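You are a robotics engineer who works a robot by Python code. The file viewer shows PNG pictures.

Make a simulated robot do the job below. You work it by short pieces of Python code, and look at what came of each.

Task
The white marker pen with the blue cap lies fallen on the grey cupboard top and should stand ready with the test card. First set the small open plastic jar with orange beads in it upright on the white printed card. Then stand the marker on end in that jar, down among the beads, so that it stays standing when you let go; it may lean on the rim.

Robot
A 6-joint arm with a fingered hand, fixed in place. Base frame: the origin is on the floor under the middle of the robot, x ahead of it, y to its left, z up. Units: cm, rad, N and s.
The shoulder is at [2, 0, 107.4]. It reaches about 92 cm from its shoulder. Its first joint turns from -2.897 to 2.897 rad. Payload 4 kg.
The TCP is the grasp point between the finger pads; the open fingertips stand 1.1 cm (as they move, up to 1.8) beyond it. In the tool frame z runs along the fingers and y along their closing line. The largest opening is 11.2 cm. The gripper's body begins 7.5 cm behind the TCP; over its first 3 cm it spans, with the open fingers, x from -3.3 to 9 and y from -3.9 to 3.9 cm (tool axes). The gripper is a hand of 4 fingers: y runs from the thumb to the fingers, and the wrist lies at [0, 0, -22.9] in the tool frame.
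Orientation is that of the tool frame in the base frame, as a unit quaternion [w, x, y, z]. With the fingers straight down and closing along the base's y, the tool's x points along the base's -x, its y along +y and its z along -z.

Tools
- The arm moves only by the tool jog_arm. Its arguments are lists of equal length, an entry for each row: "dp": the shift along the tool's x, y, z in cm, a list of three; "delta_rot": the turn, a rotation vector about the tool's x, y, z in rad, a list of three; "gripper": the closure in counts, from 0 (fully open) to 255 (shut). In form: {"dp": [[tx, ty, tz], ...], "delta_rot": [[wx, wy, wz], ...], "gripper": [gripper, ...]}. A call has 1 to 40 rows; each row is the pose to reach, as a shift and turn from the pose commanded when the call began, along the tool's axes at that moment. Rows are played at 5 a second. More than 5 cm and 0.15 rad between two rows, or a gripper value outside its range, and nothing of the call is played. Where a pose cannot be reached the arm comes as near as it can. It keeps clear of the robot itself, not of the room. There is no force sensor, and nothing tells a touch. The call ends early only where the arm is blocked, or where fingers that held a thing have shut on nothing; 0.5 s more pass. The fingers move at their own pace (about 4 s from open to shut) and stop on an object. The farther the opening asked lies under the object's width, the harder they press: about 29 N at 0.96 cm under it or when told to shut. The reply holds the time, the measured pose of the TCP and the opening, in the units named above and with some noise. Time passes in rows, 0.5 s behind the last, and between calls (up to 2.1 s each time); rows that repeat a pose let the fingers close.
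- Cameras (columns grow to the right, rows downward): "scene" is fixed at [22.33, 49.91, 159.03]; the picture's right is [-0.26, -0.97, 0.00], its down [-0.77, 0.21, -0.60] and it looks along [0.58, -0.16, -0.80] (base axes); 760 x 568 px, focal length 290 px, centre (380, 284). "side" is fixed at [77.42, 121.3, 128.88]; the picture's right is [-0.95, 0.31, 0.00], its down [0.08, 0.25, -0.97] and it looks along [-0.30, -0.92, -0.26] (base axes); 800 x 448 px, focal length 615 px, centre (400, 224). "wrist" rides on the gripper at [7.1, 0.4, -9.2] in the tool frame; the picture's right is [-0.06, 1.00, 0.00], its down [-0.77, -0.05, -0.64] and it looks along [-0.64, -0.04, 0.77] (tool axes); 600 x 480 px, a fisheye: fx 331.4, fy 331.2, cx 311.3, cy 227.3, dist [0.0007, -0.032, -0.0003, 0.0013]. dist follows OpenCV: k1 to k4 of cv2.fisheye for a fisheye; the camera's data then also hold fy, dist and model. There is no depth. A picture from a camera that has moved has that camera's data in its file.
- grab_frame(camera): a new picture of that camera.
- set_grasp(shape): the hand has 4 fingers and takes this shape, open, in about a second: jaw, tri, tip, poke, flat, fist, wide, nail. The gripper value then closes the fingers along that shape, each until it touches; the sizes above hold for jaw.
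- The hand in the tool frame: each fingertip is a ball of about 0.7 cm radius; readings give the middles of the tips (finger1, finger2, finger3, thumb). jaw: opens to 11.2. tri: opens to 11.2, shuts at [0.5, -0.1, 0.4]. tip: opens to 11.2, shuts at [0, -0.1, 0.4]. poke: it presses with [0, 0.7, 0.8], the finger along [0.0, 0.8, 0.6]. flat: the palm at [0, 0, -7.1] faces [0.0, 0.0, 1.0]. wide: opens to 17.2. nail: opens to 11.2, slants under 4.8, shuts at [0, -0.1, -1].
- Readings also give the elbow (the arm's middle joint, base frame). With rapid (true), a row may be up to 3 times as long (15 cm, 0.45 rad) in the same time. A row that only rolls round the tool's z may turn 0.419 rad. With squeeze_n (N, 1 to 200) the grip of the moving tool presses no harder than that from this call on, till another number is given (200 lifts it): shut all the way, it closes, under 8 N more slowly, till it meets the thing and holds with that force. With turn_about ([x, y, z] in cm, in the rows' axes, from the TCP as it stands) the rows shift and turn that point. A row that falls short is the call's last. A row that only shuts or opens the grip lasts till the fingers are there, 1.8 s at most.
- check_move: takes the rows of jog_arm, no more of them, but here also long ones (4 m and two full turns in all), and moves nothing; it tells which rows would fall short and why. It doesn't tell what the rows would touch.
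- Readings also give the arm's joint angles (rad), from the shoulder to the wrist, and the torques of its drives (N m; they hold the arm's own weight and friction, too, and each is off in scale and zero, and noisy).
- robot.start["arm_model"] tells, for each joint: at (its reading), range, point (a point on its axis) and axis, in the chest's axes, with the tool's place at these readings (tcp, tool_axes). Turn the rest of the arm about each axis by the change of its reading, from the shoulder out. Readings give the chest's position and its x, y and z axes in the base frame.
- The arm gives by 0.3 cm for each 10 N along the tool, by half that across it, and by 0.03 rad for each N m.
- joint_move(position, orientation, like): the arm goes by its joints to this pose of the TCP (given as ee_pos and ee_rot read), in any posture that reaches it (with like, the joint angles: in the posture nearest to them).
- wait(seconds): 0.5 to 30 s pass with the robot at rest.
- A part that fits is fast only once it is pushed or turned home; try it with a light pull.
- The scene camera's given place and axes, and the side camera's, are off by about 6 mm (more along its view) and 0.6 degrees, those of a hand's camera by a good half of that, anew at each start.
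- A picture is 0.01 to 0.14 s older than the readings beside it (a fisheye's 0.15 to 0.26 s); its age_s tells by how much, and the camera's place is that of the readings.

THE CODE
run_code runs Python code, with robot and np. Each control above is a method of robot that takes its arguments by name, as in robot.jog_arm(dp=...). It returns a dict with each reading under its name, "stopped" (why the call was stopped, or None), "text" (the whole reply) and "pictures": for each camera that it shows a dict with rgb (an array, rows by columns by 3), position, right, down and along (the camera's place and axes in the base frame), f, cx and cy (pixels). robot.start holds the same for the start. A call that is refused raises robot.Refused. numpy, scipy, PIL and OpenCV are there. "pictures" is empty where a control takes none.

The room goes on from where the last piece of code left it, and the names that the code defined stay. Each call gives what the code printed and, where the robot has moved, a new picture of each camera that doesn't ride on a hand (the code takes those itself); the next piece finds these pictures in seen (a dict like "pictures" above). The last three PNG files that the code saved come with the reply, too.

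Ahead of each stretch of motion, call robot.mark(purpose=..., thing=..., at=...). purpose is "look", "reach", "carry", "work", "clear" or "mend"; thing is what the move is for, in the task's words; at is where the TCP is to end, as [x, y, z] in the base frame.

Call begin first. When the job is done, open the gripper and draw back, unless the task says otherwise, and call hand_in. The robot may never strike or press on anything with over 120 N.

Request:
begin()

```text
The code runs in /workdir/runs/start0.
time: 0.0
ee_pos: [29.56, 27.02, 121.15]
ee_rot: [0.001, 0.0, 1.0, 0.0]
width: 11.22
shape: jaw
fingertips: [[1.86, 6.23, 0.41], [-0.1, 6.21, 0.54], [-1.84, 6.19, 0.54], [0.06, -6.39, 0.33]]
joint angles: [-0.775, 0.115, 0.0, 1.628, 0.0, 1.396, -0.796]
joint torques: [0.51, -13.49, -0.1, -5.14, -0.02, 0.02, -0.02]
elbow: [8.13, 5.61, 145.57]
chest position: [0.09, 0.05, 107.38]
chest axes: [[1.0, 0.0, 0.0], [0.0, 1.0, 0.0], [0.0, 0.0, 1.0]]
at 0 s; pictures: scene, side
```

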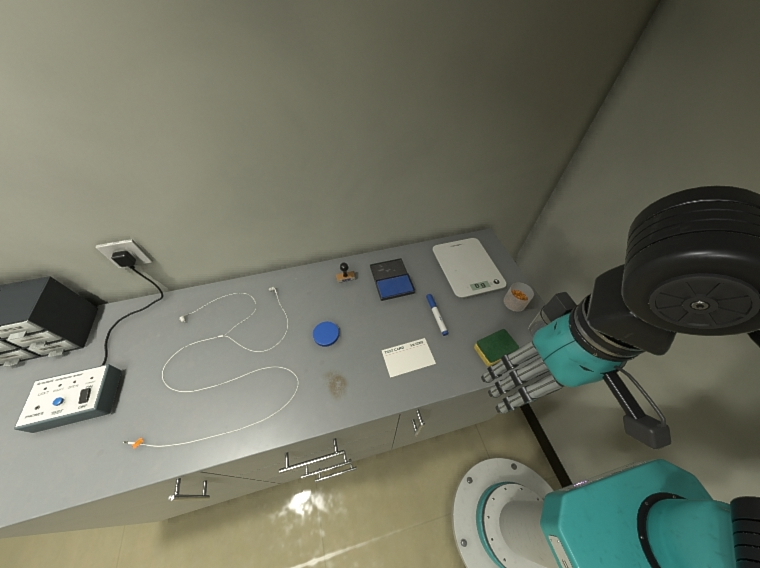

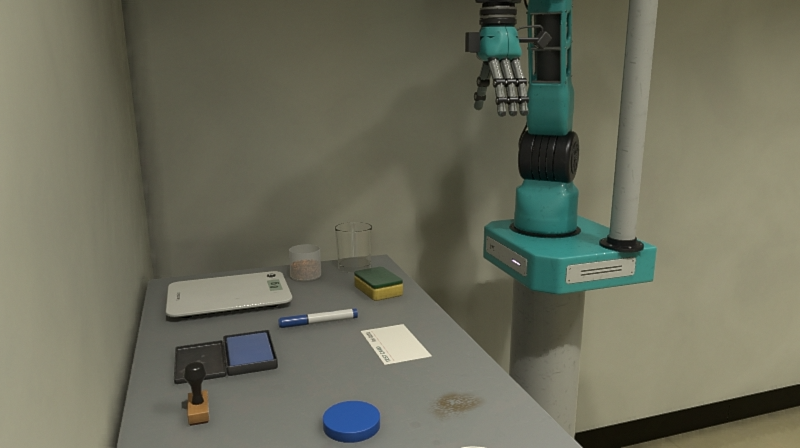

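```python
from PIL import Image
import cv2, pprint
s=robot.start
print({k:v for k,v in s.items() if k not in('pictures','text')})
P=s['pictures']
for k,p in P.items(): print(k,{a:b for a,b in p.items() if a!='rgb'})
def crop(p,box,sc,name):
    im=Image.fromarray(p['rgb']).crop(box); im=im.resize((im.width*sc,im.height*sc),Image.BICUBIC); im.save(name)
crop(P['scene'],(370,220,570,390),6,'a.png')
crop(P['side'],(250,200,450,380),6,'b.png')
w=robot.grab_frame(camera='wrist')
print({a:b for a,b in w['pictures']['wrist'].items() if a!='rgb'})
Image.fromarray(w['pictures']['wrist']['rgb']).save('c.png')
```

```text
{'stopped': None, 'time': 0.0, 'ee_pos': [29.56, 27.02, 121.15], 'ee_rot': [0.001, 0.0, 1.0, 0.0], 'width': 11.22, 'shape': 'jaw', 'fingertips': [[1.86, 6.23, 0.41], [-0.1, 6.21, 0.54], [-1.84, 6.19, 0.54], [0.06, -6.39, 0.33]], 'joint angles': [-0.775, 0.115, 0.0, 1.628, 0.0, 1.396, -0.796], 'joint torques': [0.51, -13.49, -0.1, -5.14, -0.02, 0.02, -0.02], 'elbow': [8.13, 5.61, 145.57], 'chest position': [0.09, 0.05, 107.38], 'chest axes': [[1.0, 0.0, 0.0], [0.0, 1.0, 0.0], [0.0, 0.0, 1.0]], 'arm_model': {'at': [-0.77423, 0.11589, 0.0, 1.62909, -0.0007, 1.39644, -0.79604], 'range': [[-2.86234, 2.86234], [-1.46608, 2.05949], [0.0, 0.0], [0.03491, 2.56563], [-1.46608, 1.46608], [-2.00713, 2.00713], [-3.00197, 3.00197]], 'point': [[2.0, 0.0, -16.47], [2.0, 0.0, 0.0], [2.96, 0.94, 11.58], [7.86, 5.73, 38.15], [24.09, 21.6, 37.94], [29.55, 26.95, 36.6], [29.55, 26.95, 29.6]], 'axis': [[0.0, 0.0, -1.0], [-0.6992, 0.715, 0.0], [0.0, 0.0, 0.0], [-0.6992, 0.715, 0.0], [-0.124, -0.1213, -0.9848], [-0.6996, 0.7145, 0.0001], [-0.0001, 0.0001, -1.0]], 'slides': [False, False, False, False, False, False, False], 'tcp': [29.55, 26.95, 13.72], 'tool_axes': [[-1.0, -0.0001, 0.0001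], [-0.0001, 1.0, 0.0001], [-0.0001, 0.0001, -1.0]]}}
scene {'position': array([ 22.33,  49.91, 159.03]), 'right': array([-0.2599, -0.9656,  0.    ]), 'down': array([-0.7737,  0.2082, -0.5983]), 'along': array([ 0.5778, -0.1555, -0.8013]), 'f': 289.7, 'cx': 380.0, 'cy': 284.0, 'age_s': 0.025}
wrist {'position': array([ 22.44,  27.45, 130.46]), 'right': array([ 6.270e-02,  9.981e-01, -1.000e-04]), 'down': array([ 0.7647, -0.048 ,  0.6427]), 'along': array([ 0.6414, -0.0403, -0.7661]), 'f': 331.4, 'cx': 311.3, 'cy': 227.3, 'fy': 331.2, 'dist': array([ 0.0007, -0.032 , -0.0003,  0.0013]), 'model': 'fisheye', 'age_s': 0.236}
side {'position': array([ 77.42, 121.3 , 128.88]), 'right': array([-0.9514,  0.3079,  0.    ]), 'down': array([ 0.0796,  0.246 , -0.966 ]), 'along': array([-0.2974, -0.9191, -0.2586]), 'f': 615.4, 'cx': 400.0, 'cy': 224.0, 'age_s': 0.041}
{'position': array([ 22.44,  27.45, 130.46]), 'right': array([ 6.270e-02,  9.981e-01, -1.000e-04]), 'down': array([ 0.7647, -0.048 ,  0.6427]), 'along': array([ 0.6414, -0.0403, -0.7661]), 'f': 331.4, 'cx': 311.3, 'cy': 227.3, 'fy': 331.2, 'dist': array([ 0.0007, -0.032 , -0.0003,  0.0013]), 'model': 'fisheye', 'age_s': 0.236}
at 0 s; pictures: a.png, b.png, c.png
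```

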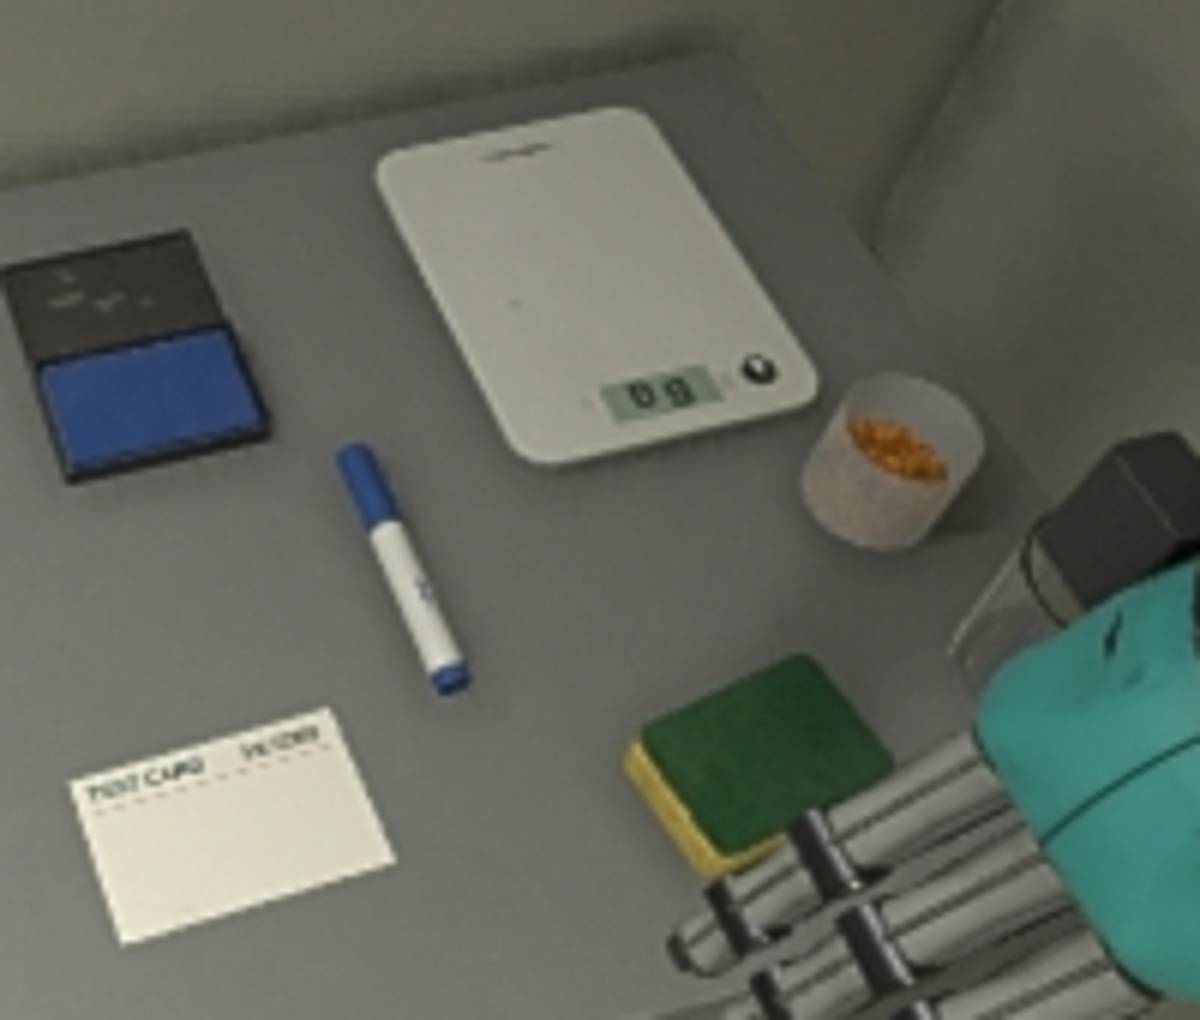

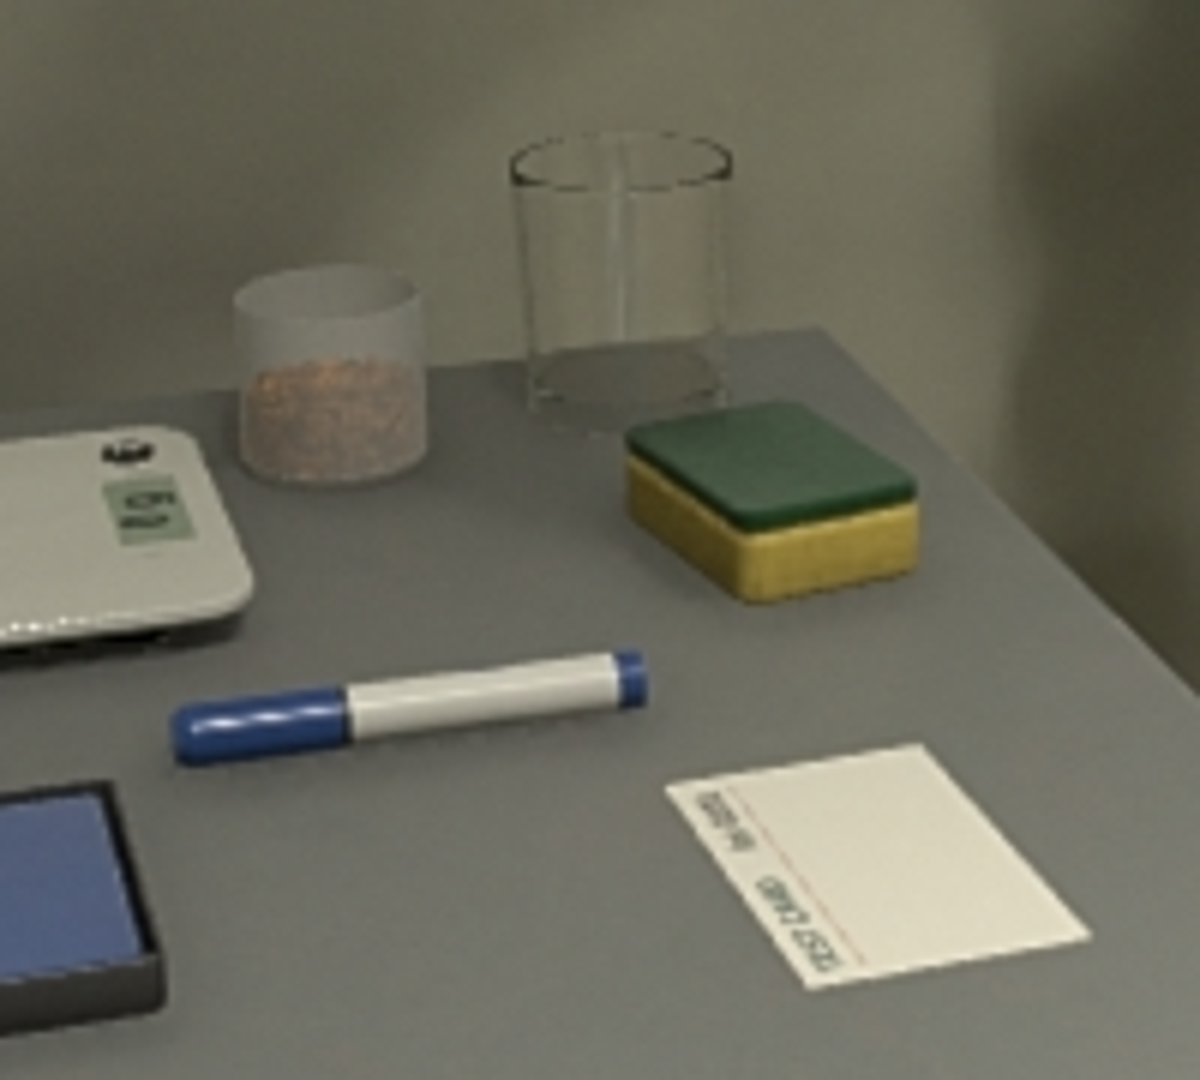

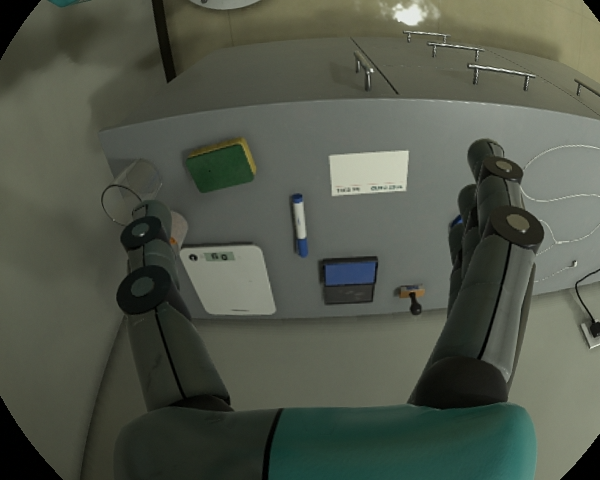

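```python
W0=w['pictures']['wrist']
def ray(p,u,v):
    if p.get('model')=='fisheye':
        K=np.array([[p['f'],0,p['cx']],[0,p['fy'],p['cy']],[0,0,1]])
        x,y=cv2.fisheye.undistortPoints(np.array([[[u,v]]],float),K,np.array(p['dist'],float))[0,0]
    else: x,y=(u-p['cx'])/p['f'],(v-p['cy'])/p['f']
    d=x*p['right']+y*p['down']+p['along']; return np.array(p['position']),d/np.linalg.norm(d)
def proj(p,X):
    X=np.atleast_2d(X)-p['position']; c=np.stack([X@p['right'],X@p['down'],X@p['along']],1)
    if p.get('model')=='fisheye':
        r=np.hypot(c[:,0],c[:,1]); th=np.arctan2(r,c[:,2]); k=p['dist']
        td=th*(1+k[0]*th**2+k[1]*th**4+k[2]*th**6+k[3]*th**8)
        return np.stack([p['cx']+p['f']*td*c[:,0]/r,p['cy']+p['fy']*td*c[:,1]/r],1)
    return np.stack([p['cx']+p['f']*c[:,0]/c[:,2],p['cy']+p['f']*c[:,1]/c[:,2]],1)
def tri(obs):
    A=np.zeros((3,3));b=np.zeros(3)
    for p,u,v in obs:
        o,d=ray(p,u,v);M=np.eye(3)-np.outer(d,d);A+=M;b+=M@o
    X=np.linalg.solve(A,b)
    return X,[np.round(proj(p,X)[0]-(u,v),1) for p,u,v in obs]
def onz(p,u,v,z):
    o,d=ray(p,u,v);return o+d*(z-o[2])/d[2]
np.set_printoptions(precision=2,suppress=True)
sc=lambda x,y:(P['scene'],370+x/6,220+y/6)
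sd=lambda x,y:(P['side'],250+x/6,200+y/6)
feats={'card far -y':[sc(330,707),sd(665,786)],'card far +y':[sc(68,781),sd(808,989)],'card near +y':[sc(123,945),sd(1093,936)],'card near -y':[sc(397,860),sd(919,743)],
'cap end':[sc(352,450),sd(172,736)],'cap edge':[sc(383,520),sd(347,713)],'tail':[sc(452,684),sd(646,678)],'jar rim':[sc(915,428),sd(327,292)],'sponge':[sc(765,752),sd(770,462)]}
for k,o in feats.items(): print(k,*tri(o))
crop(W0,(80,120,430,330),4,'a.png')
crop(W0,(270,130,430,280),7,'b.png')
```

```text
card far -y [54.33 28.21 84.62] [array([-0.1,  0.3]), array([-0.5, -0.3])]
card far +y [53.94 41.04 84.71] [array([-0.1,  0.3]), array([-0.5, -0.2])]
card near +y [46.14 40.7  84.73] [array([-0.,  0.]), array([-0.1,  0. ])]
card near -y [46.63 27.91 84.69] [array([-0.,  0.]), array([-0.1,  0. ])]
cap end [67.29 22.3  85.43] [array([-0.1,  0.4]), array([-0.6, -0.4])]
cap edge [62.5  22.56 85.73] [array([-0.2,  1.1]), array([-1.6, -1.1])]
tail [53.51 22.59 85.53] [array([-0.1,  0.6]), array([-0.8, -0.4])]
jar rim [58.47 -2.61 90.41] [array([-0. ,  0.1]), array([-0.1, -0.1])]
sponge [46.19 11.04 87.38] [array([-0. , -0.2]), array([0.2, 0.1])]
at 0 s; pictures: a.png, b.png
```

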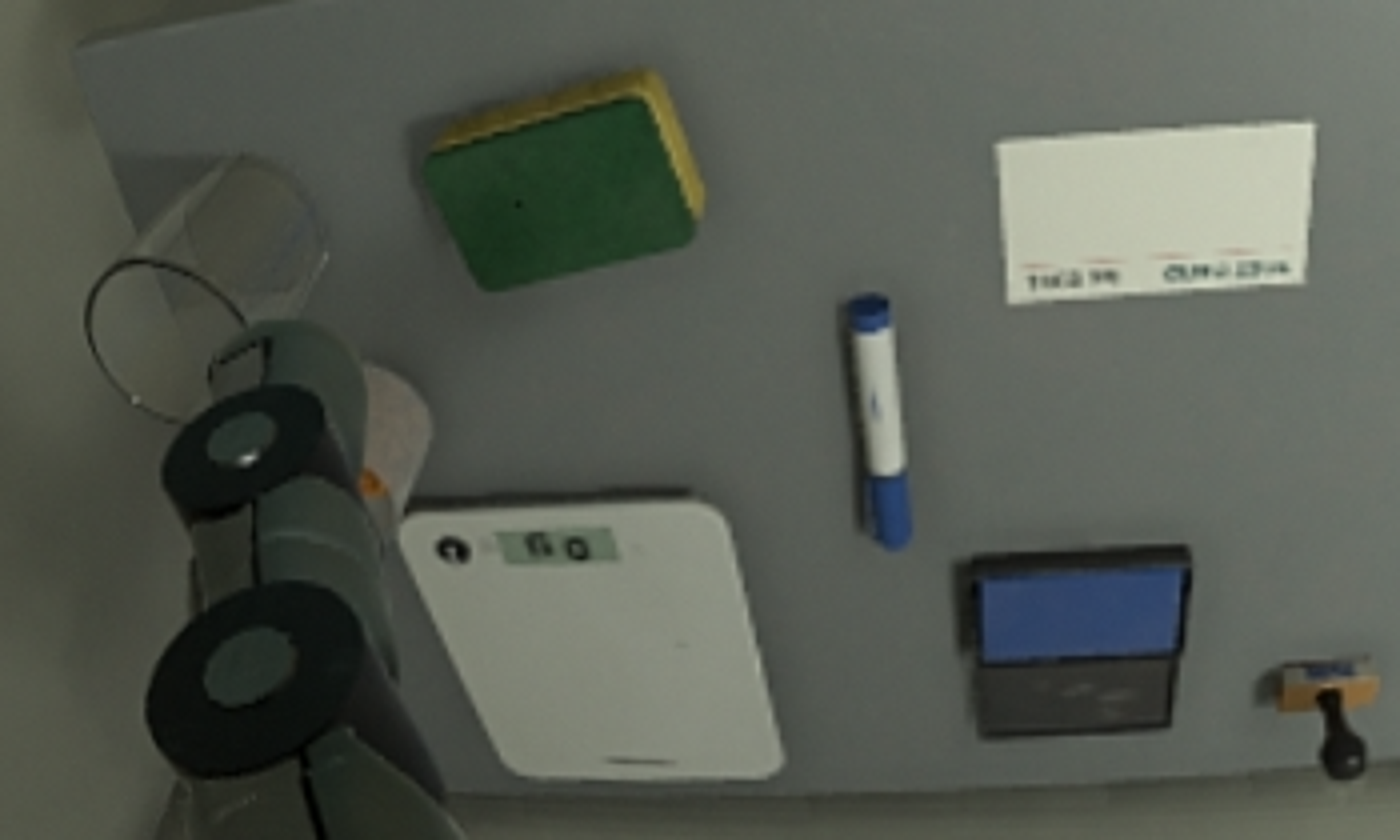

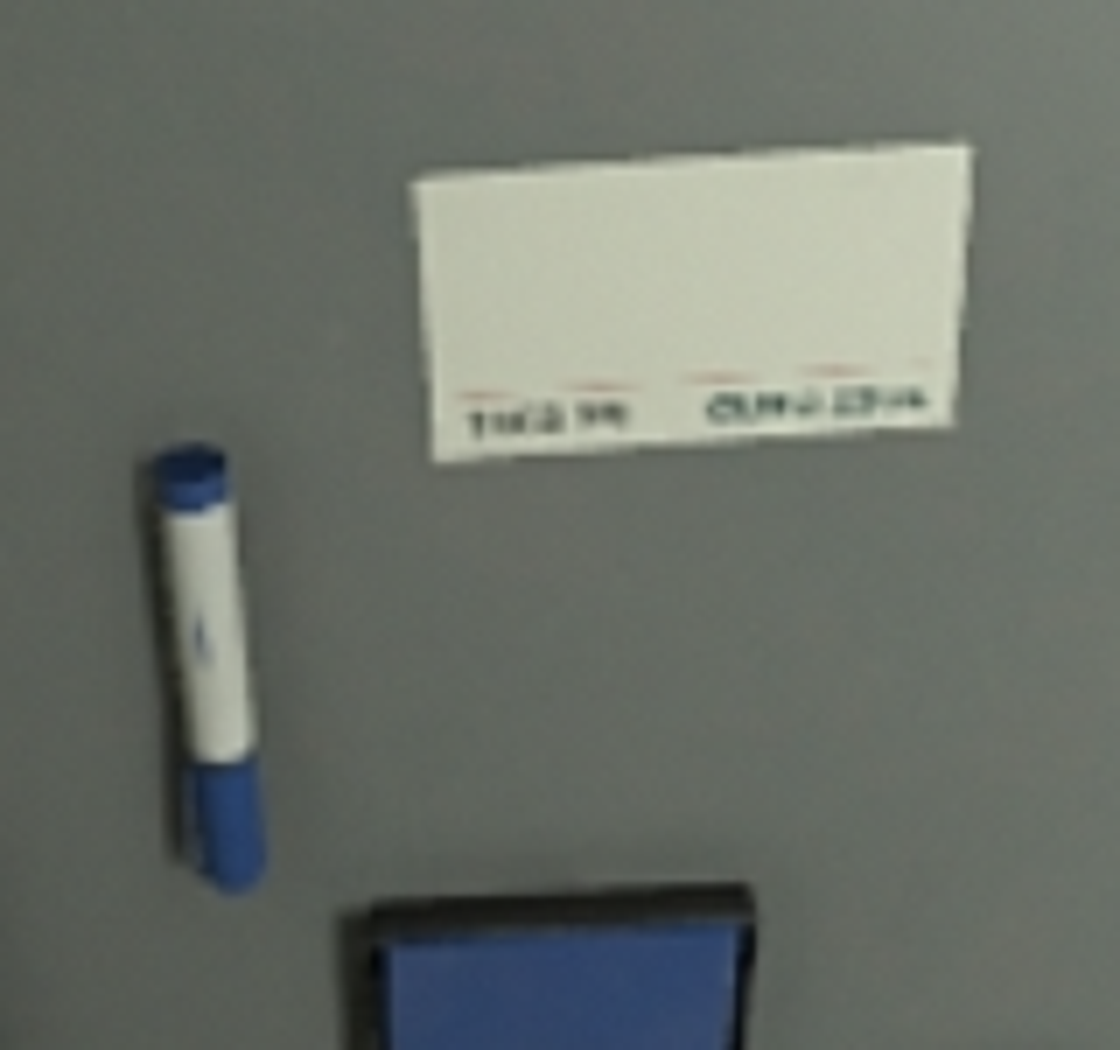

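```python
wb=lambda x,y:(W0,270+x/7,130+y/7)
wa=lambda x,y:(W0,80+x/4,120+y/4)
ex={'card far -y':wb(434,464),'card far +y':wb(956,427),'card near +y':wb(973,143),'card near -y':wb(413,181),'cap end':wb(236,888),'tail':wb(190,463)}
for k,o in ex.items(): print(k,*tri(feats[k]+[o]),onz(*o,84.7 if 'card' in k else 85.55))
print('glass rim',*tri([sd(622,162),wa(170,340)]))
print('glass bottom',*tri([sd(628,402),wa(257,225)]))
print('jar bottom',*tri([sd(334,452),sc(868,495)]))
for nm,X,px in [('jar',np.array([58.47,-2.61,90.41]),(424-234)/6),('glass',np.array([48.5,-4,93]),(733-511)/6),('marker',np.array([58,22.5,85.5]),55/6),('cap',np.array([65,22.5,85.5]),61/6)]:
    print(nm,px*((X-P['side']['position'])@P['side']['along'])/615.4)
print('table corners',onz(*sd(820,326),84.7),onz(*sc(728,53),84.7),onz(*wa(75,50),84.7))
print('scale',[onz(*sc(x,y),86.5) for x,y in [(520,468),(830,395),(640,100),(368,160)]])
print('pad',[onz(*sc(x,y),84.7) for x,y in [(68,487),(272,437),(190,232)]])
print('beads top',tri([sd(332,378),sc(885,460)]))
print('wall floor',onz(P['scene'],527,405,0),onz(P['scene'],565,485,0))
crop(P['scene'],(490,270,550,325),16,'a.png')
crop(P['side'],(280,235,330,290),16,'b.png')
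```

```text
card far -y [54.27 28.59 84.8 ] [array([-1.2,  0.6]), array([ 0.4, -0.4]), array([-2. ,  0.8])] [54.19 28.93 84.7 ]
card far +y [53.84 41.35 84.86] [array([-1. ,  0.7]), array([ 0.7, -0.3]), array([-1.9,  1.2])] [53.72 41.72 84.7 ]
card near +y [46.06 40.99 84.89] [array([-1. ,  0.4]), array([ 1.1, -0.2]), array([-2. ,  1.1])] [45.96 41.36 84.7 ]
card near -y [46.58 28.31 84.88] [array([-1.3,  0.3]), array([ 1. , -0.1]), array([-2.3,  1. ])] [46.51 28.68 84.7 ]
cap end [67.22 22.8  85.69] [array([-1.4,  0.4]), array([ 0.2, -0.7]), array([-2. ,  0.2])] [67.34 23.17 85.55]
tail [53.43 22.89 85.6 ] [array([-0.9,  1. ]), array([ 0. , -0.2]), array([-1.7,  1.3])] [53.21 23.18 85.55]
glass rim [47.29 -3.53 93.69] [array([1.1, 1.1]), array([-0.7,  2. ])]
glass bottom [47.4  -3.39 84.79] [array([0.5, 0.4]), array([-0.3,  0.8])]
jar bottom [58.48 -2.54 84.5 ] [array([-0.2, -0.1]), array([-0. ,  0.1])]
jar 6.662131153179505
glass 7.998986711082224
marker 1.605740461488463
cap 1.7465199371682374
table corners [ 38.05 -10.52  84.7 ] [ 89.94 -11.32  84.7 ] [37.5  -9.68 84.7 ]
scale [array([63.53, 14.88, 86.5 ]), array([63.57, -2.52, 86.5 ]), array([85.99, -2.84, 86.5 ]), array([85.57, 14.51, 86.5 ])]
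pad [array([69.48, 36.8 , 84.7 ]), array([69.72, 25.7 , 84.7 ]), array([84.46, 25.5 , 84.7 ])]
beads top (array([58.57, -2.3 , 87.42]), [array([-0.6, -0.4]), array([-0.1,  0.5])])
wall floor [ 40.9  -34.58   0.  ] [  5.99 -32.15   0.  ]
at 0 s; pictures: a.png, b.png
```

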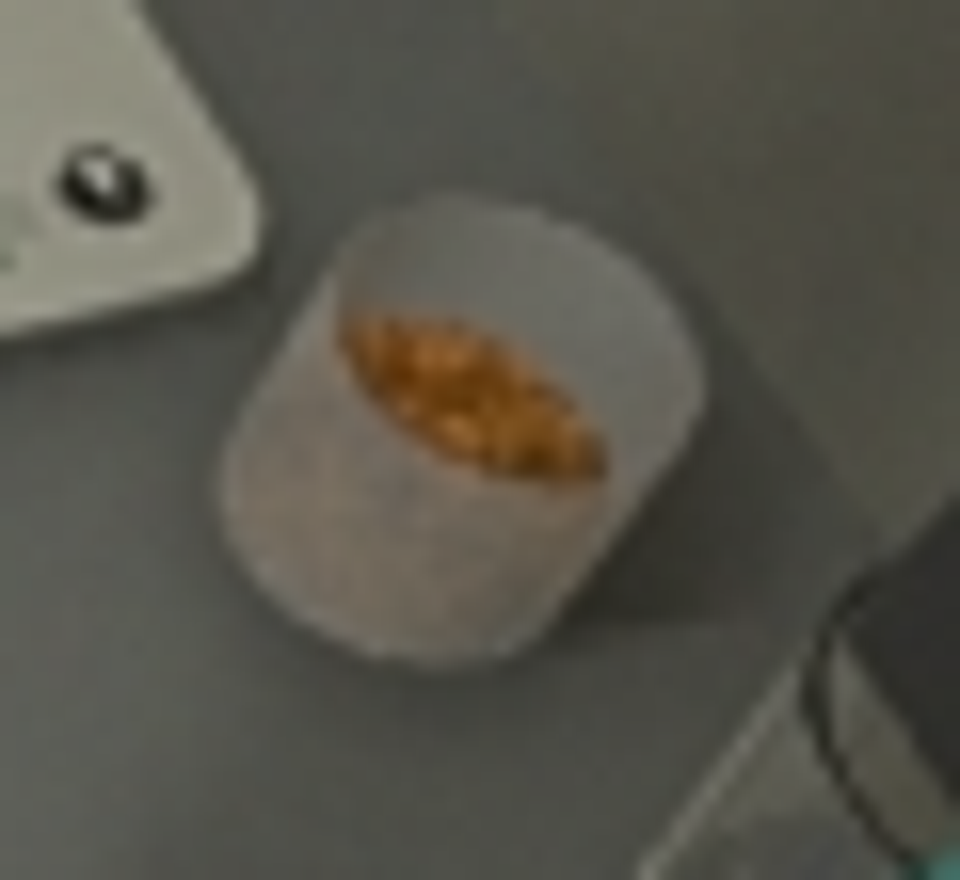

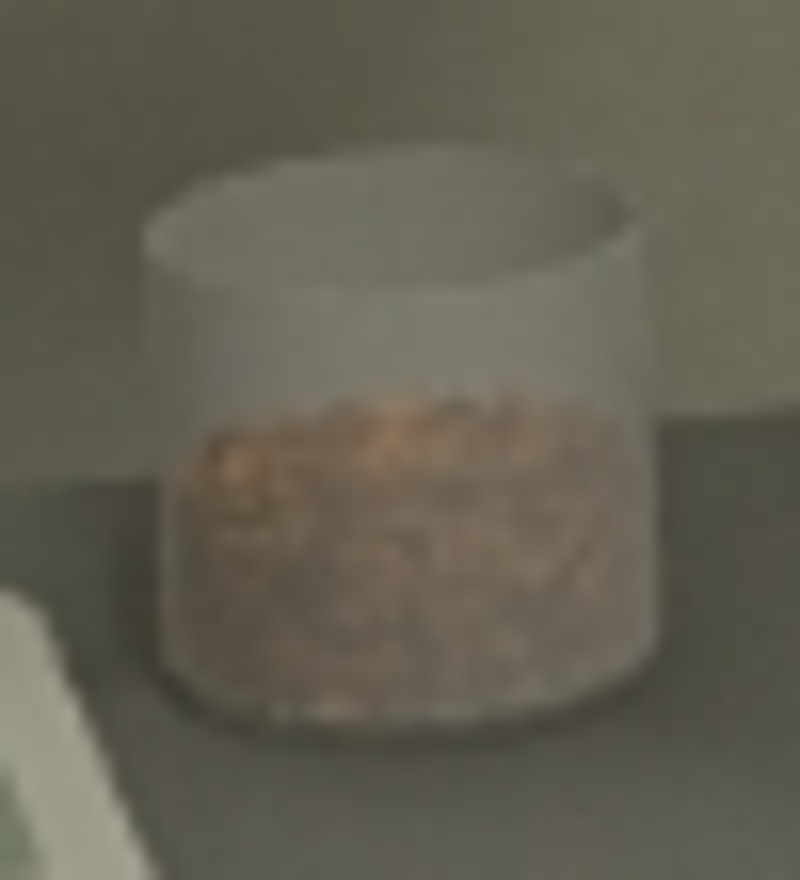

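```python
from scipy.spatial.transform import Rotation as Rot, Slerp
from scipy.optimize import least_squares
am=s['arm_model']; CH=np.array([0,0,107.4])
def fk(q,pts=False):
    R=np.eye(3);t=np.zeros(3);out=[]
    for i in range(7):
        p=np.array(am['point'][i]);a=np.array(am['axis'][i]);out.append(R@p+t+CH)
        if np.linalg.norm(a)<.5: continue
        Ri=Rot.from_rotvec(a/np.linalg.norm(a)*(q[i]-am['at'][i])).as_matrix()
        t=R@(p-Ri@p)+t;R=R@Ri
    r=(R@np.array(am['tcp'])+t+CH,R@np.array(am['tool_axes']).T)
    return (*r,np.array(out)) if pts else r
idx=[0,1,3,4,5,6];rg=np.array(am['range'])[idx]
def ik(p,R,q0):
    def f(x):
        q=np.zeros(7);q[idx]=x;pp,RR=fk(q)
        return np.r_[pp-p,20*Rot.from_matrix(RR@R.T).as_rotvec()]
    r=least_squares(f,np.clip(np.array(q0)[idx],rg[:,0]+1e-3,rg[:,1]-1e-3),bounds=(rg[:,0],rg[:,1]))
    q=np.zeros(7);q[idx]=r.x;return q,np.linalg.norm(r.fun)
RD=np.diag([-1.,1,-1])
Rz=lambda a:Rot.from_euler('z',a,degrees=True).as_matrix()
Ry=lambda a:Rot.from_euler('y',a,degrees=True).as_matrix()
def Rh(yaw,up=1):
    z=np.array([np.cos(np.radians(yaw)),np.sin(np.radians(yaw)),0]);x=np.array([0,0,up*1.]);return np.stack([x,np.cross(z,x),z],1)
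q0=s['joint angles']
print('jar',ik(np.array([58.4,-2.2,88.8]),RD,q0))
print('card',ik(np.array([50.2,34.8,88.8]),RD,q0))
qp,e=ik(np.array([56.8,22.9,86.2]),RD,q0);print('pick',qp,e)
for yaw in range(-60,151,15):
    best=[]
    for j7 in(-2,2):
        q,e=ik(np.array([50.2,34.8,95.5]),Rh(yaw),[-.6,.7,1.8,0,-.8,j7]); q2,e2=ik(np.array([50.2,34.8,104]),Rh(yaw),q)
        if e<.05: print(yaw,q,round(e,2),q2,round(e2,2),fk(q,True)[2][[4,5]].round(0).tolist())
```

```text
jar (array([ 0.04,  0.87,  0.  ,  1.46, -0.  ,  0.81, -1.61]), np.float64(3.6530047779149454e-14))
card (array([-0.63,  0.94,  0.  ,  1.3 , -0.  ,  0.9 , -0.95]), np.float64(4.397098259963953e-12))
pick [-0.4   0.97  0.    1.31 -0.    0.85 -1.17] 6.347073818475927e-11
Traceback (most recent call last):
  File "code4", line 33, in <module>
    q,e=ik(np.array([50.2,34.8,95.5]),Rh(yaw),[-.6,.7,1.8,0,-.8,j7]); q2,e2=ik(np.array([50.2,34.8,104]),Rh(yaw),q)
        ~~^^^^^^^^^^^^^^^^^^^^^^^^^^^^^^^^^^^^^^^^^^^^^^^^^^^^^^^^^^
  File "code4", line 19, in ik
    r=least_squares(f,np.clip(np.array(q0)[idx],rg[:,0]+1e-3,rg[:,1]-1e-3),bounds=(rg[:,0],rg[:,1]))
                              ~~~~~~~~~~~~^^^^^
IndexError: index 6 is out of bounds for axis 0 with size 6
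at 0 s; pictures: none, as the robot has not moved
```

```python
print('pick flipped',ik(np.array([63,22.9,86.2]),Rz(180)@RD,[-.4,.9,0,1.3,0,.8,2]))
for yaw in range(-60,151,15):
    for j7 in(-2,2):
        q,e=ik(np.array([50.2,34.8,95.5]),Rh(yaw),[-.6,.7,0,1.8,0,-.8,j7]); q2,e2=ik(np.array([50.2,34.8,104]),Rh(yaw),q)
        if e<.05: print(yaw,q,round(e,2),q2,round(e2,2),fk(q,True)[2][[4,5]].round(0).tolist())
```

```text
pick flipped (array([-0.36,  1.14,  0.  ,  0.93,  0.  ,  1.07,  1.93]), np.float64(3.351163113413384e-11))
30 [-0.57  1.02  0.    2.2  -0.58 -1.66  1.  ] 0.0 [-0.5   0.87  0.    2.26 -1.12 -1.54  0.45] 0.0 [[33.0, 20.0, 102.0], [30.0, 23.0, 96.0]]
45 [-0.68  1.05  0.    2.19  0.82 -1.71  2.39] 0.0 [-0.73  0.91  0.    2.25  1.32 -1.63  2.89] 0.0 [[31.0, 23.0, 101.0], [34.0, 19.0, 96.0]]
at 0 s; pictures: none, as the robot has not moved
```

```python
cmd={'p':np.array([29.55,27.0,121.13]),'R':RD.copy(),'g':0}
def qR(q): return Rot.from_quat([q[1],q[2],q[3],q[0]]).as_matrix()
def rows(poses):
    dp=[(cmd['R'].T@(p-cmd['p'])).tolist() for p,R,g in poses]
    dr=[Rot.from_matrix(cmd['R'].T@R).as_rotvec().tolist() for p,R,g in poses]
    return dict(dp=dp,delta_rot=dr,gripper=[int(round(g)) for p,R,g in poses])
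def show(r):
    print({k:r[k] for k in('stopped','time','ee_pos','ee_rot','width','fingertips','joint angles','joint torques')})
    print('err',np.array(r['ee_pos'])-cmd['p'],np.degrees(Rot.from_matrix(qR(r['ee_rot'])@cmd['R'].T).as_rotvec()))
def play(poses,**kw):
    global last
    last=r=robot.jog_arm(**rows(poses),**kw)
    cmd.update(p=np.array(poses[-1][0],float),R=poses[-1][1],g=poses[-1][2]);show(r)
    if r['stopped']: print(r['text'])
    return r
ease=lambda t:(1-np.cos(np.pi*np.clip(t,0,1)))/2
def bez(pts,t):
    pts=[np.array(p,float) for p in pts]
    while len(pts)>1: pts=[a+(b-a)*t for a,b in zip(pts,pts[1:])]
    return pts[0]
def path(pts,n,R=None,g=None,rw=(0,1),gw=(0,1),frm=None):
    p0,R0,g0=frm or (cmd['p'],cmd['R'],cmd['g'])
    R=R0 if R is None else R; g=g0 if g is None else g
    T=np.linspace(0,1,400);C=np.array([bez([p0]+list(pts),t) for t in T]);L=np.r_[0,np.cumsum(np.linalg.norm(np.diff(C,axis=0),axis=1))]+T*1e-9
    sl=Slerp([0,1],Rot.from_matrix([R0,R]));out=[]
    for i in range(1,n+1):
        t=i/n;d=ease(t)*L[-1]
        out.append((np.array([np.interp(d,L,C[:,k]) for k in range(3)]),sl(ease((t-rw[0])/(rw[1]-rw[0]))).as_matrix(),g0+(g-g0)*np.clip((t-gw[0])/(gw[1]-gw[0]),0,1)))
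    return out
def grab(c): return robot.grab_frame(camera=c)['pictures'][c]
robot.mark(purpose='reach',thing='small open plastic jar with orange beads',at=[58.4,-2.1,88.8])
r=play(path([[54,2,115],[58.4,-2.1,106],[58.4,-2.1,97]],20,g=25))
W1=grab('wrist');crop(W1,(0,0,600,480),2,'a.png');print(list(r['pictures']))
```

```text
{'stopped': None, 'time': 4.5, 'ee_pos': [58.39, -2.12, 96.98], 'ee_rot': [0.001, 0.0, 1.0, 0.0], 'width': 10.13, 'fingertips': [[1.94, 5.69, 0.46], [-0.03, 5.63, 0.46], [-1.84, 5.72, 0.51], [0.0, -5.8, 0.33]], 'joint angles': [0.038, 0.75, 0.0, 1.401, 0.0, 0.99, -1.609], 'joint torques': [0.29, -26.7, -0.29, -5.16, -0.04, 0.02, 0.04]}
err [-0.01 -0.02 -0.02] [ 0.   -0.11  0.  ]
[]
at 4 s; pictures: scene, side, a.png
```

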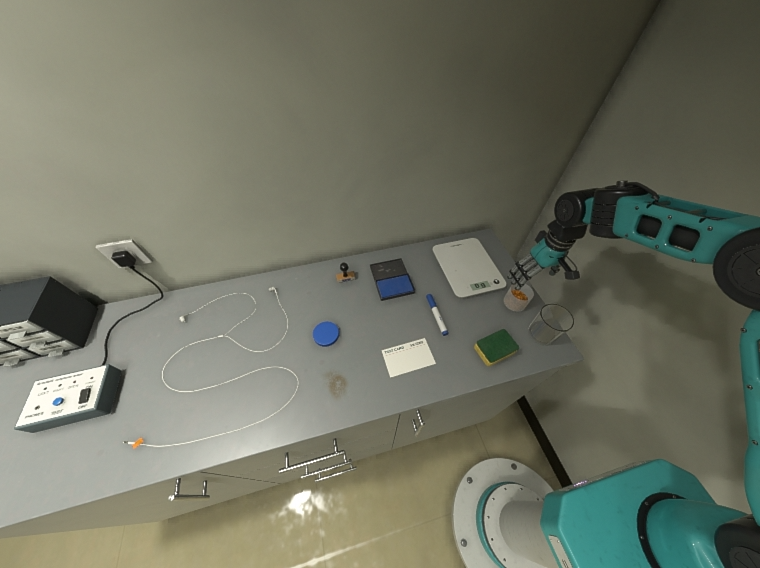

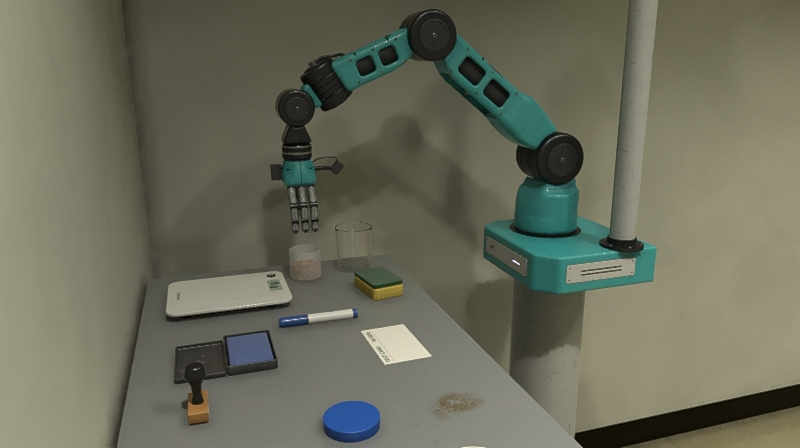

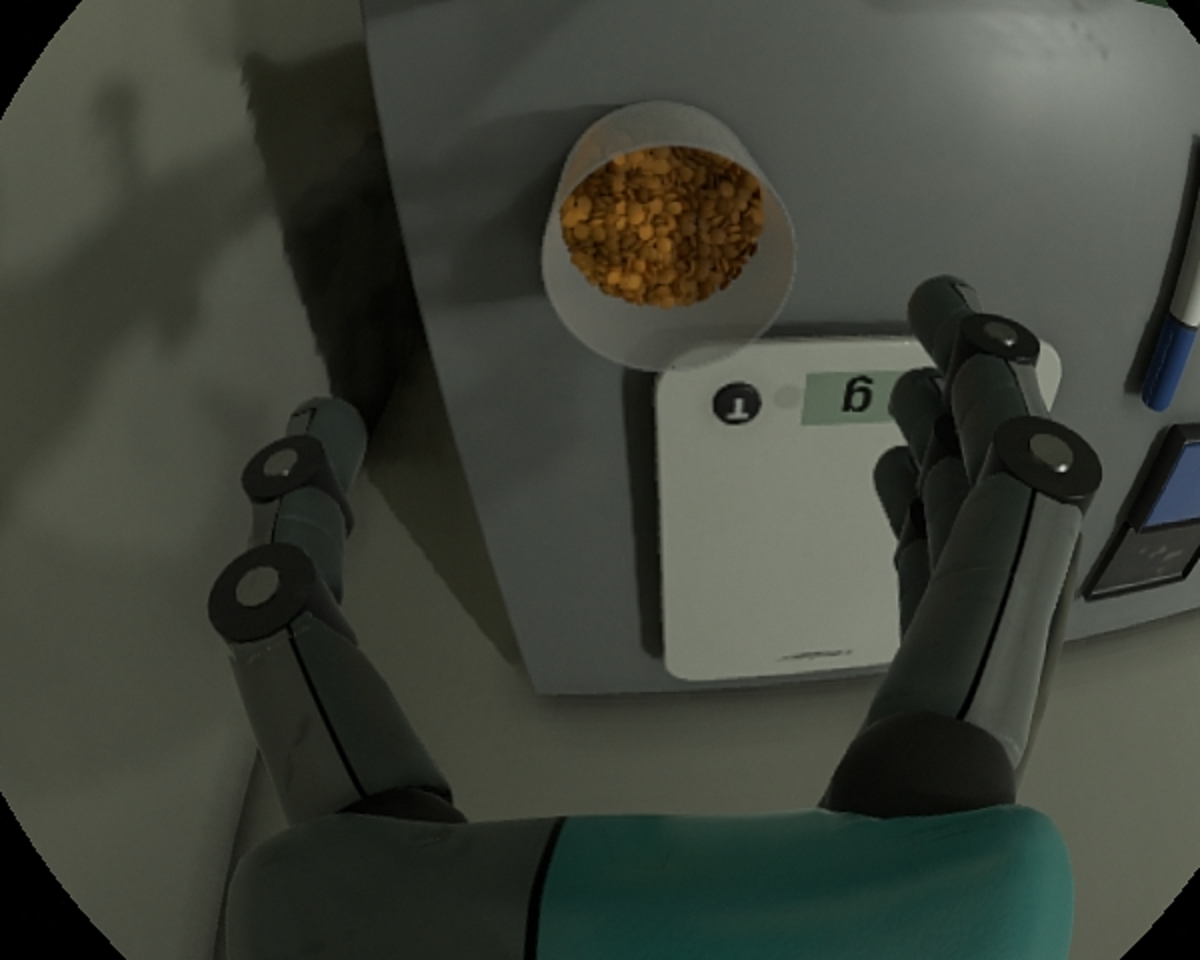

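```python
W1=grab('wrist')
crop(W1,(260,40,410,195),7,'a.png')
def circ(X):
    X=np.array(X);A=np.c_[2*X[:,:2],np.ones(len(X))];c=np.linalg.lstsq(A,(X[:,:2]**2).sum(1),rcond=None)[0]
    r=np.sqrt(c[2]+c[0]**2+c[1]**2);return c[:2],round(r,2),round(np.std(np.linalg.norm(X[:,:2]-c[:2],axis=1)),3)
rim=[(542,262),(560,205),(610,160),(670,145),(730,158),(775,195),(796,255),(775,320),(720,362),(665,372),(600,352),(560,315)]
for z in(90,90.4,90.8): print(z,circ([onz(W1,u/2,v/2,z) for u,v in rim]))
w1=lambda x,y:(W1,x/2,y/2)
print('tare',tri([w1(737,403),wa(452,550)]),tri([w1(737,403),wa(452,550),sc(758,369),sd(128,451)]),tri([sc(758,369),sd(128,451)]))
print('cap end',tri([w1(1155,405),wb(236,885)]))
print('cap edge',tri([w1(1184,320),wb(224,752)]))
ft=np.array(last['fingertips'])@qR(last['ee_rot']).T+last['ee_pos']
print(proj(W1,ft)*2)
print(proj(seen['side'],ft),proj(seen['scene'],ft))
def ov(p,box,k,X,name):
    im=np.array(Image.fromarray(p['rgb']).crop(box).resize(((box[2]-box[0])*k,(box[3]-box[1])*k),Image.BICUBIC))
    for u,v in proj(p,X): cv2.circle(im,(int((u-box[0])*k),int((v-box[1])*k)),2,(255,0,0),-1)
    Image.fromarray(im).save(name)
ov(seen['side'],(260,140,390,290),7,ft,'b.png')
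```

```text
90 (array([58.47, -0.85]), np.float64(3.34), np.float64(0.027))
90.4 (array([58.3 , -0.87]), np.float64(3.26), np.float64(0.027))
90.8 (array([58.12, -0.89]), np.float64(3.18), np.float64(0.026))
tare (array([65.26,  1.55, 86.85]), [array([-0.2, -0.5]), array([0.1, 0.2])]) (array([65.67,  1.21, 86.72]), [array([-5.3,  3.2]), array([-0.7,  1.2]), array([-1.9,  1.2]), array([ 1.4, -0.6])]) (array([65.98,  0.28, 86.39]), [array([-0.1,  0.4]), array([-0.6, -0.4])])
cap end (array([66.73, 23.22, 86.  ]), [array([0.1, 0.3]), array([-0. , -0.2])])
cap edge (array([62.01, 23.27, 85.85]), [array([0.1, 0.5]), array([-0. , -0.2])])
[[940.06 309.35]
 [917.71 400.62]
 [903.06 470.15]
 [327.23 433.69]]
[[318.33 227.17]
 [308.45 227.88]
 [299.42 228.97]
 [299.49 213.95]] [[514.96 289.1 ]
 [511.3  283.32]
 [507.49 278.38]
 [548.67 274.5 ]]
at 4 s; pictures: a.png, b.png
```

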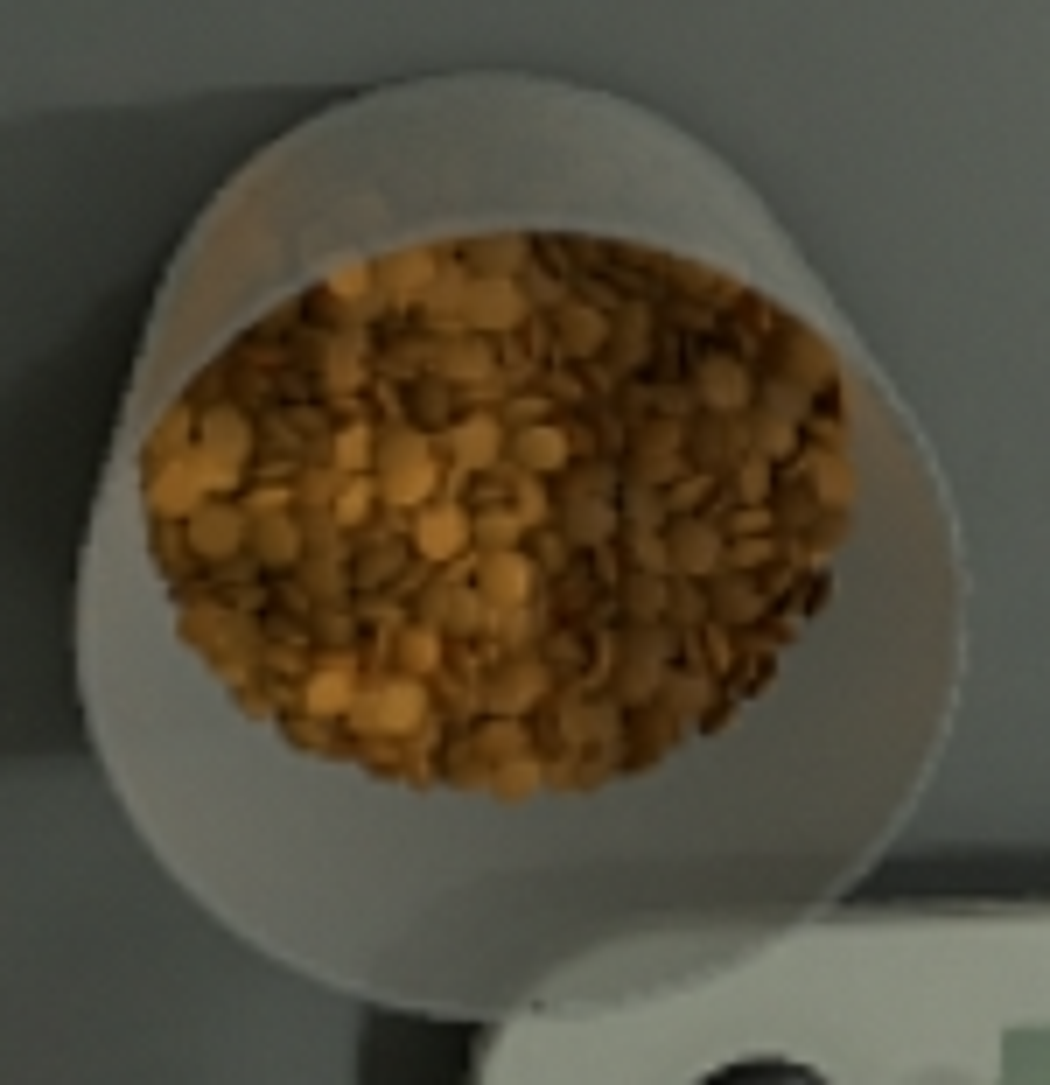

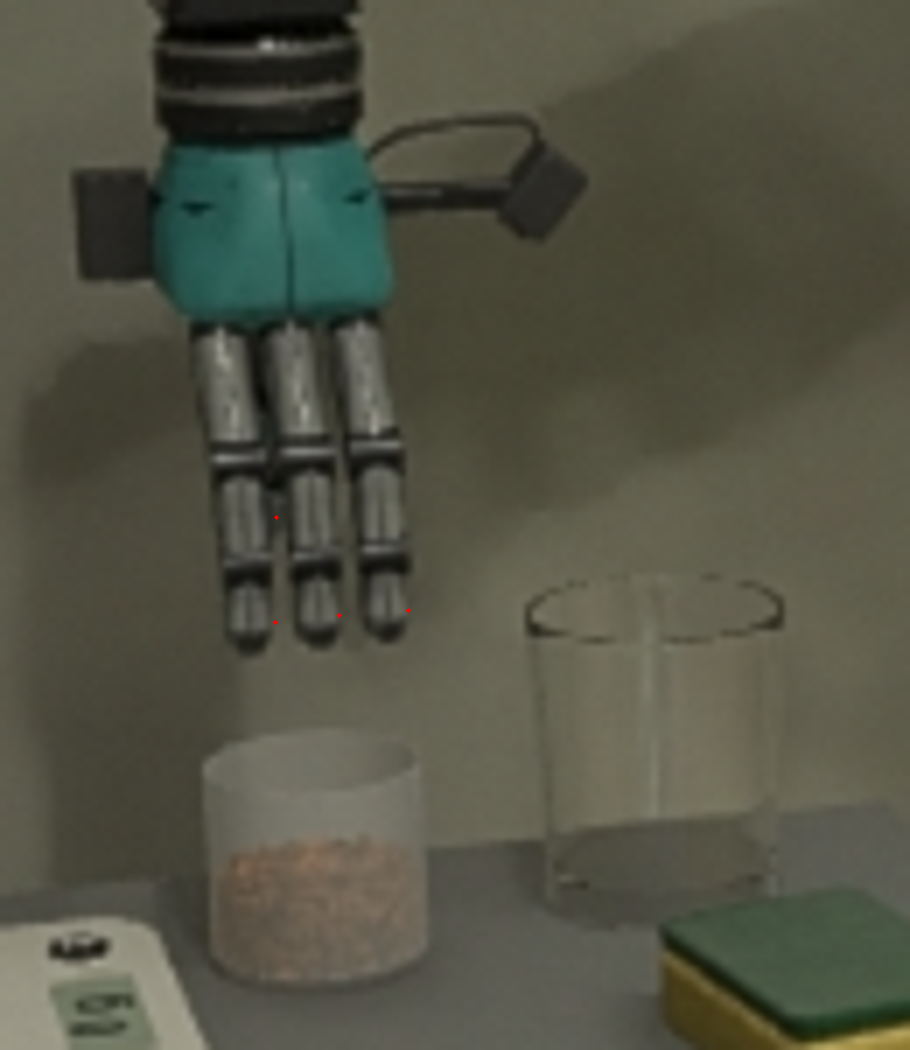

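```python
SC1,SD1=seen['scene'],seen['side'];ft1=ft.copy()
def kind(p): return 2 if p.get('model')=='fisheye' else (0 if p['f']<400 else 1)
E=np.zeros((3,6))
def fix(p,E_=None):
    e=(E if E_ is None else E_)[kind(p)];M=np.stack([p['right'],p['down'],p['along']],1);M2=M@Rot.from_rotvec(e[3:]).as_matrix()
    return {**p,'position':p['position']+M@e[:3],'right':M2[:,0],'down':M2[:,1],'along':M2[:,2]}
F={k:feats[k]+[ex[k]] for k in ex if 'card' in k}
F['tare']=[w1(737,403),wa(452,550),sc(758,369),sd(128,451)]
F['tail']=feats['tail']+[wb(190,465)]
F['capedge']=[sc(385,526),sd(344,713),wb(224,752),w1(1184,320)]
F['rim']=[sc(915,428),sd(327,292),(W1,*proj(W1,np.array([58.2,-.88,90.6]))[0])]
F['lcd1']=[w1(806,373),sc(724,400),sd(176,476)]
F['lcd2']=[w1(801,426),sc(704,364),sd(103,480)]
K=[(SD1,260+x/7,140+y/7,ft1[i]) for i,(x,y) in enumerate([(386,618),(317,623),(248,628)])]
K+=[(W1,x/2,y/2,ft1[i]) for i,(x,y) in enumerate([(942,310),(918,400),(901,474),(332,430)])]
def BA():
    global E,XX
    ks=list(F);X0=np.array([tri(F[k])[0] for k in ks])
    sg=np.array([[.5,.5,.9,.008,.008,.008]]*2+[[.3,.3,.5,.005,.005,.005]])
    def f(x):
        e=x[:18].reshape(3,6);X=x[18:].reshape(-1,3);res=[(e/sg).ravel()]
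        for k,Xk in zip(ks,X):
            for p,u,v in F[k]: res.append((proj(fix(p,e),Xk)[0]-(u,v))/(.35 if 'card' in k else .6))
        for p,u,v,Xk in K: res.append((proj(fix(p,e),Xk)[0]-(u,v))/(2 if kind(p)==2 else .7))
        res.append((X[:4,2]-X[:4,2].mean())/.02)
        return np.concatenate(res)
    r=least_squares(f,np.r_[np.zeros(18),X0.ravel()],loss='soft_l1');E=r.x[:18].reshape(3,6);XX=dict(zip(ks,r.x[18:].reshape(-1,3)))
    print(r.cost,len(r.fun));print(E[:,:3],np.degrees(E[:,3:]))
    for k in ks: print(k,XX[k],[np.round(proj(fix(p),XX[k])[0]-(u,v),1).tolist() for p,u,v in F[k]])
    print([np.round(proj(fix(p),X)[0]-(u,v),1).tolist() for p,u,v,X in K])
BA()
print(circ([onz(fix(W1),u/2,v/2,XX['rim'][2]) for u,v in rim]))
```

```text
6.876743794794507 100
[[-0.17  0.16  0.4 ]
 [ 0.23 -0.16 -0.23]
 [-0.08  0.02 -0.1 ]] [[-0.28 -0.22 -0.08]
 [-0.01  0.21  0.19]
 [ 0.04  0.09 -0.01]]
card far -y [53.9  28.95 85.02] [[0.0, 0.0], [-0.2, -0.2], [0.1, -0.1]]
card far +y [53.5  41.64 85.02] [[-0.1, 0.1], [0.1, -0.1], [-0.1, 0.2]]
card near +y [45.76 41.27 85.02] [[-0.0, -0.1], [0.1, 0.0], [-0.1, 0.1]]
card near -y [46.27 28.66 85.02] [[-0.1, -0.1], [-0.0, 0.2], [-0.1, -0.1]]
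tare [65.31  1.54 86.84] [[-0.1, 0.1], [0.1, 0.4], [0.2, 0.3], [0.3, 0.2]]
tail [53.03 23.26 85.83] [[0.5, 0.5], [-0.5, -0.1], [0.3, -0.1]]
capedge [61.9  23.27 85.92] [[0.0, 0.2], [-0.2, 0.1], [-0.2, -0.3], [0.1, 0.1]]
rim [57.97 -0.95 91.06] [[-0.7, -0.3], [0.2, -0.1], [-0.1, -0.0]]
lcd1 [64.16  4.04 86.74] [[0.1, -0.1], [0.2, -0.1], [-0.3, -0.1]]
lcd2 [66.48  4.06 86.86] [[0.0, -0.0], [0.0, -0.1], [0.0, 0.0]]
[[-0.1, -0.1], [-0.1, -0.1], [0.7, 0.3], [-0.9, 0.1], [0.0, 0.3], [1.2, -2.2], [-0.1, 1.6]]
(array([57.98, -0.95]), np.float64(3.14), np.float64(0.026))
at 4 s; pictures: none, as the robot has not moved
```

```python
J=np.array([58.0,-0.92,89.0])
ps=path([[58.0,-0.92,95.5],[58,-0.92,93],J],7,g=50,gw=(.3,1))
ps+=[(J,RD,150)]
r=play(ps,squeeze_n=12)
W2=grab('wrist');crop(W2,(0,0,600,480),2,'a.png');crop(grab('side'),(260,170,390,300),7,'b.png')
```

```text
{'stopped': None, 'time': 8.0, 'ee_pos': [57.93, -0.96, 88.91], 'ee_rot': [0.001, 0.0, 1.0, 0.0], 'width': 5.38, 'fingertips': [[1.94, 2.92, 0.32], [0.04, 3.39, 0.45], [-1.9, 2.92, 0.45], [0.02, -3.79, 0.34]], 'joint angles': [0.017, 0.853, 0.0, 1.489, 0.0, 0.801, -1.588], 'joint torques': [0.46, -27.79, 0.07, -4.26, -0.07, 0.05, 0.02]}
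err [-0.07 -0.04 -0.09] [ 0.   -0.11  0.  ]
at 8 s; pictures: scene, side, a.png, b.png
```

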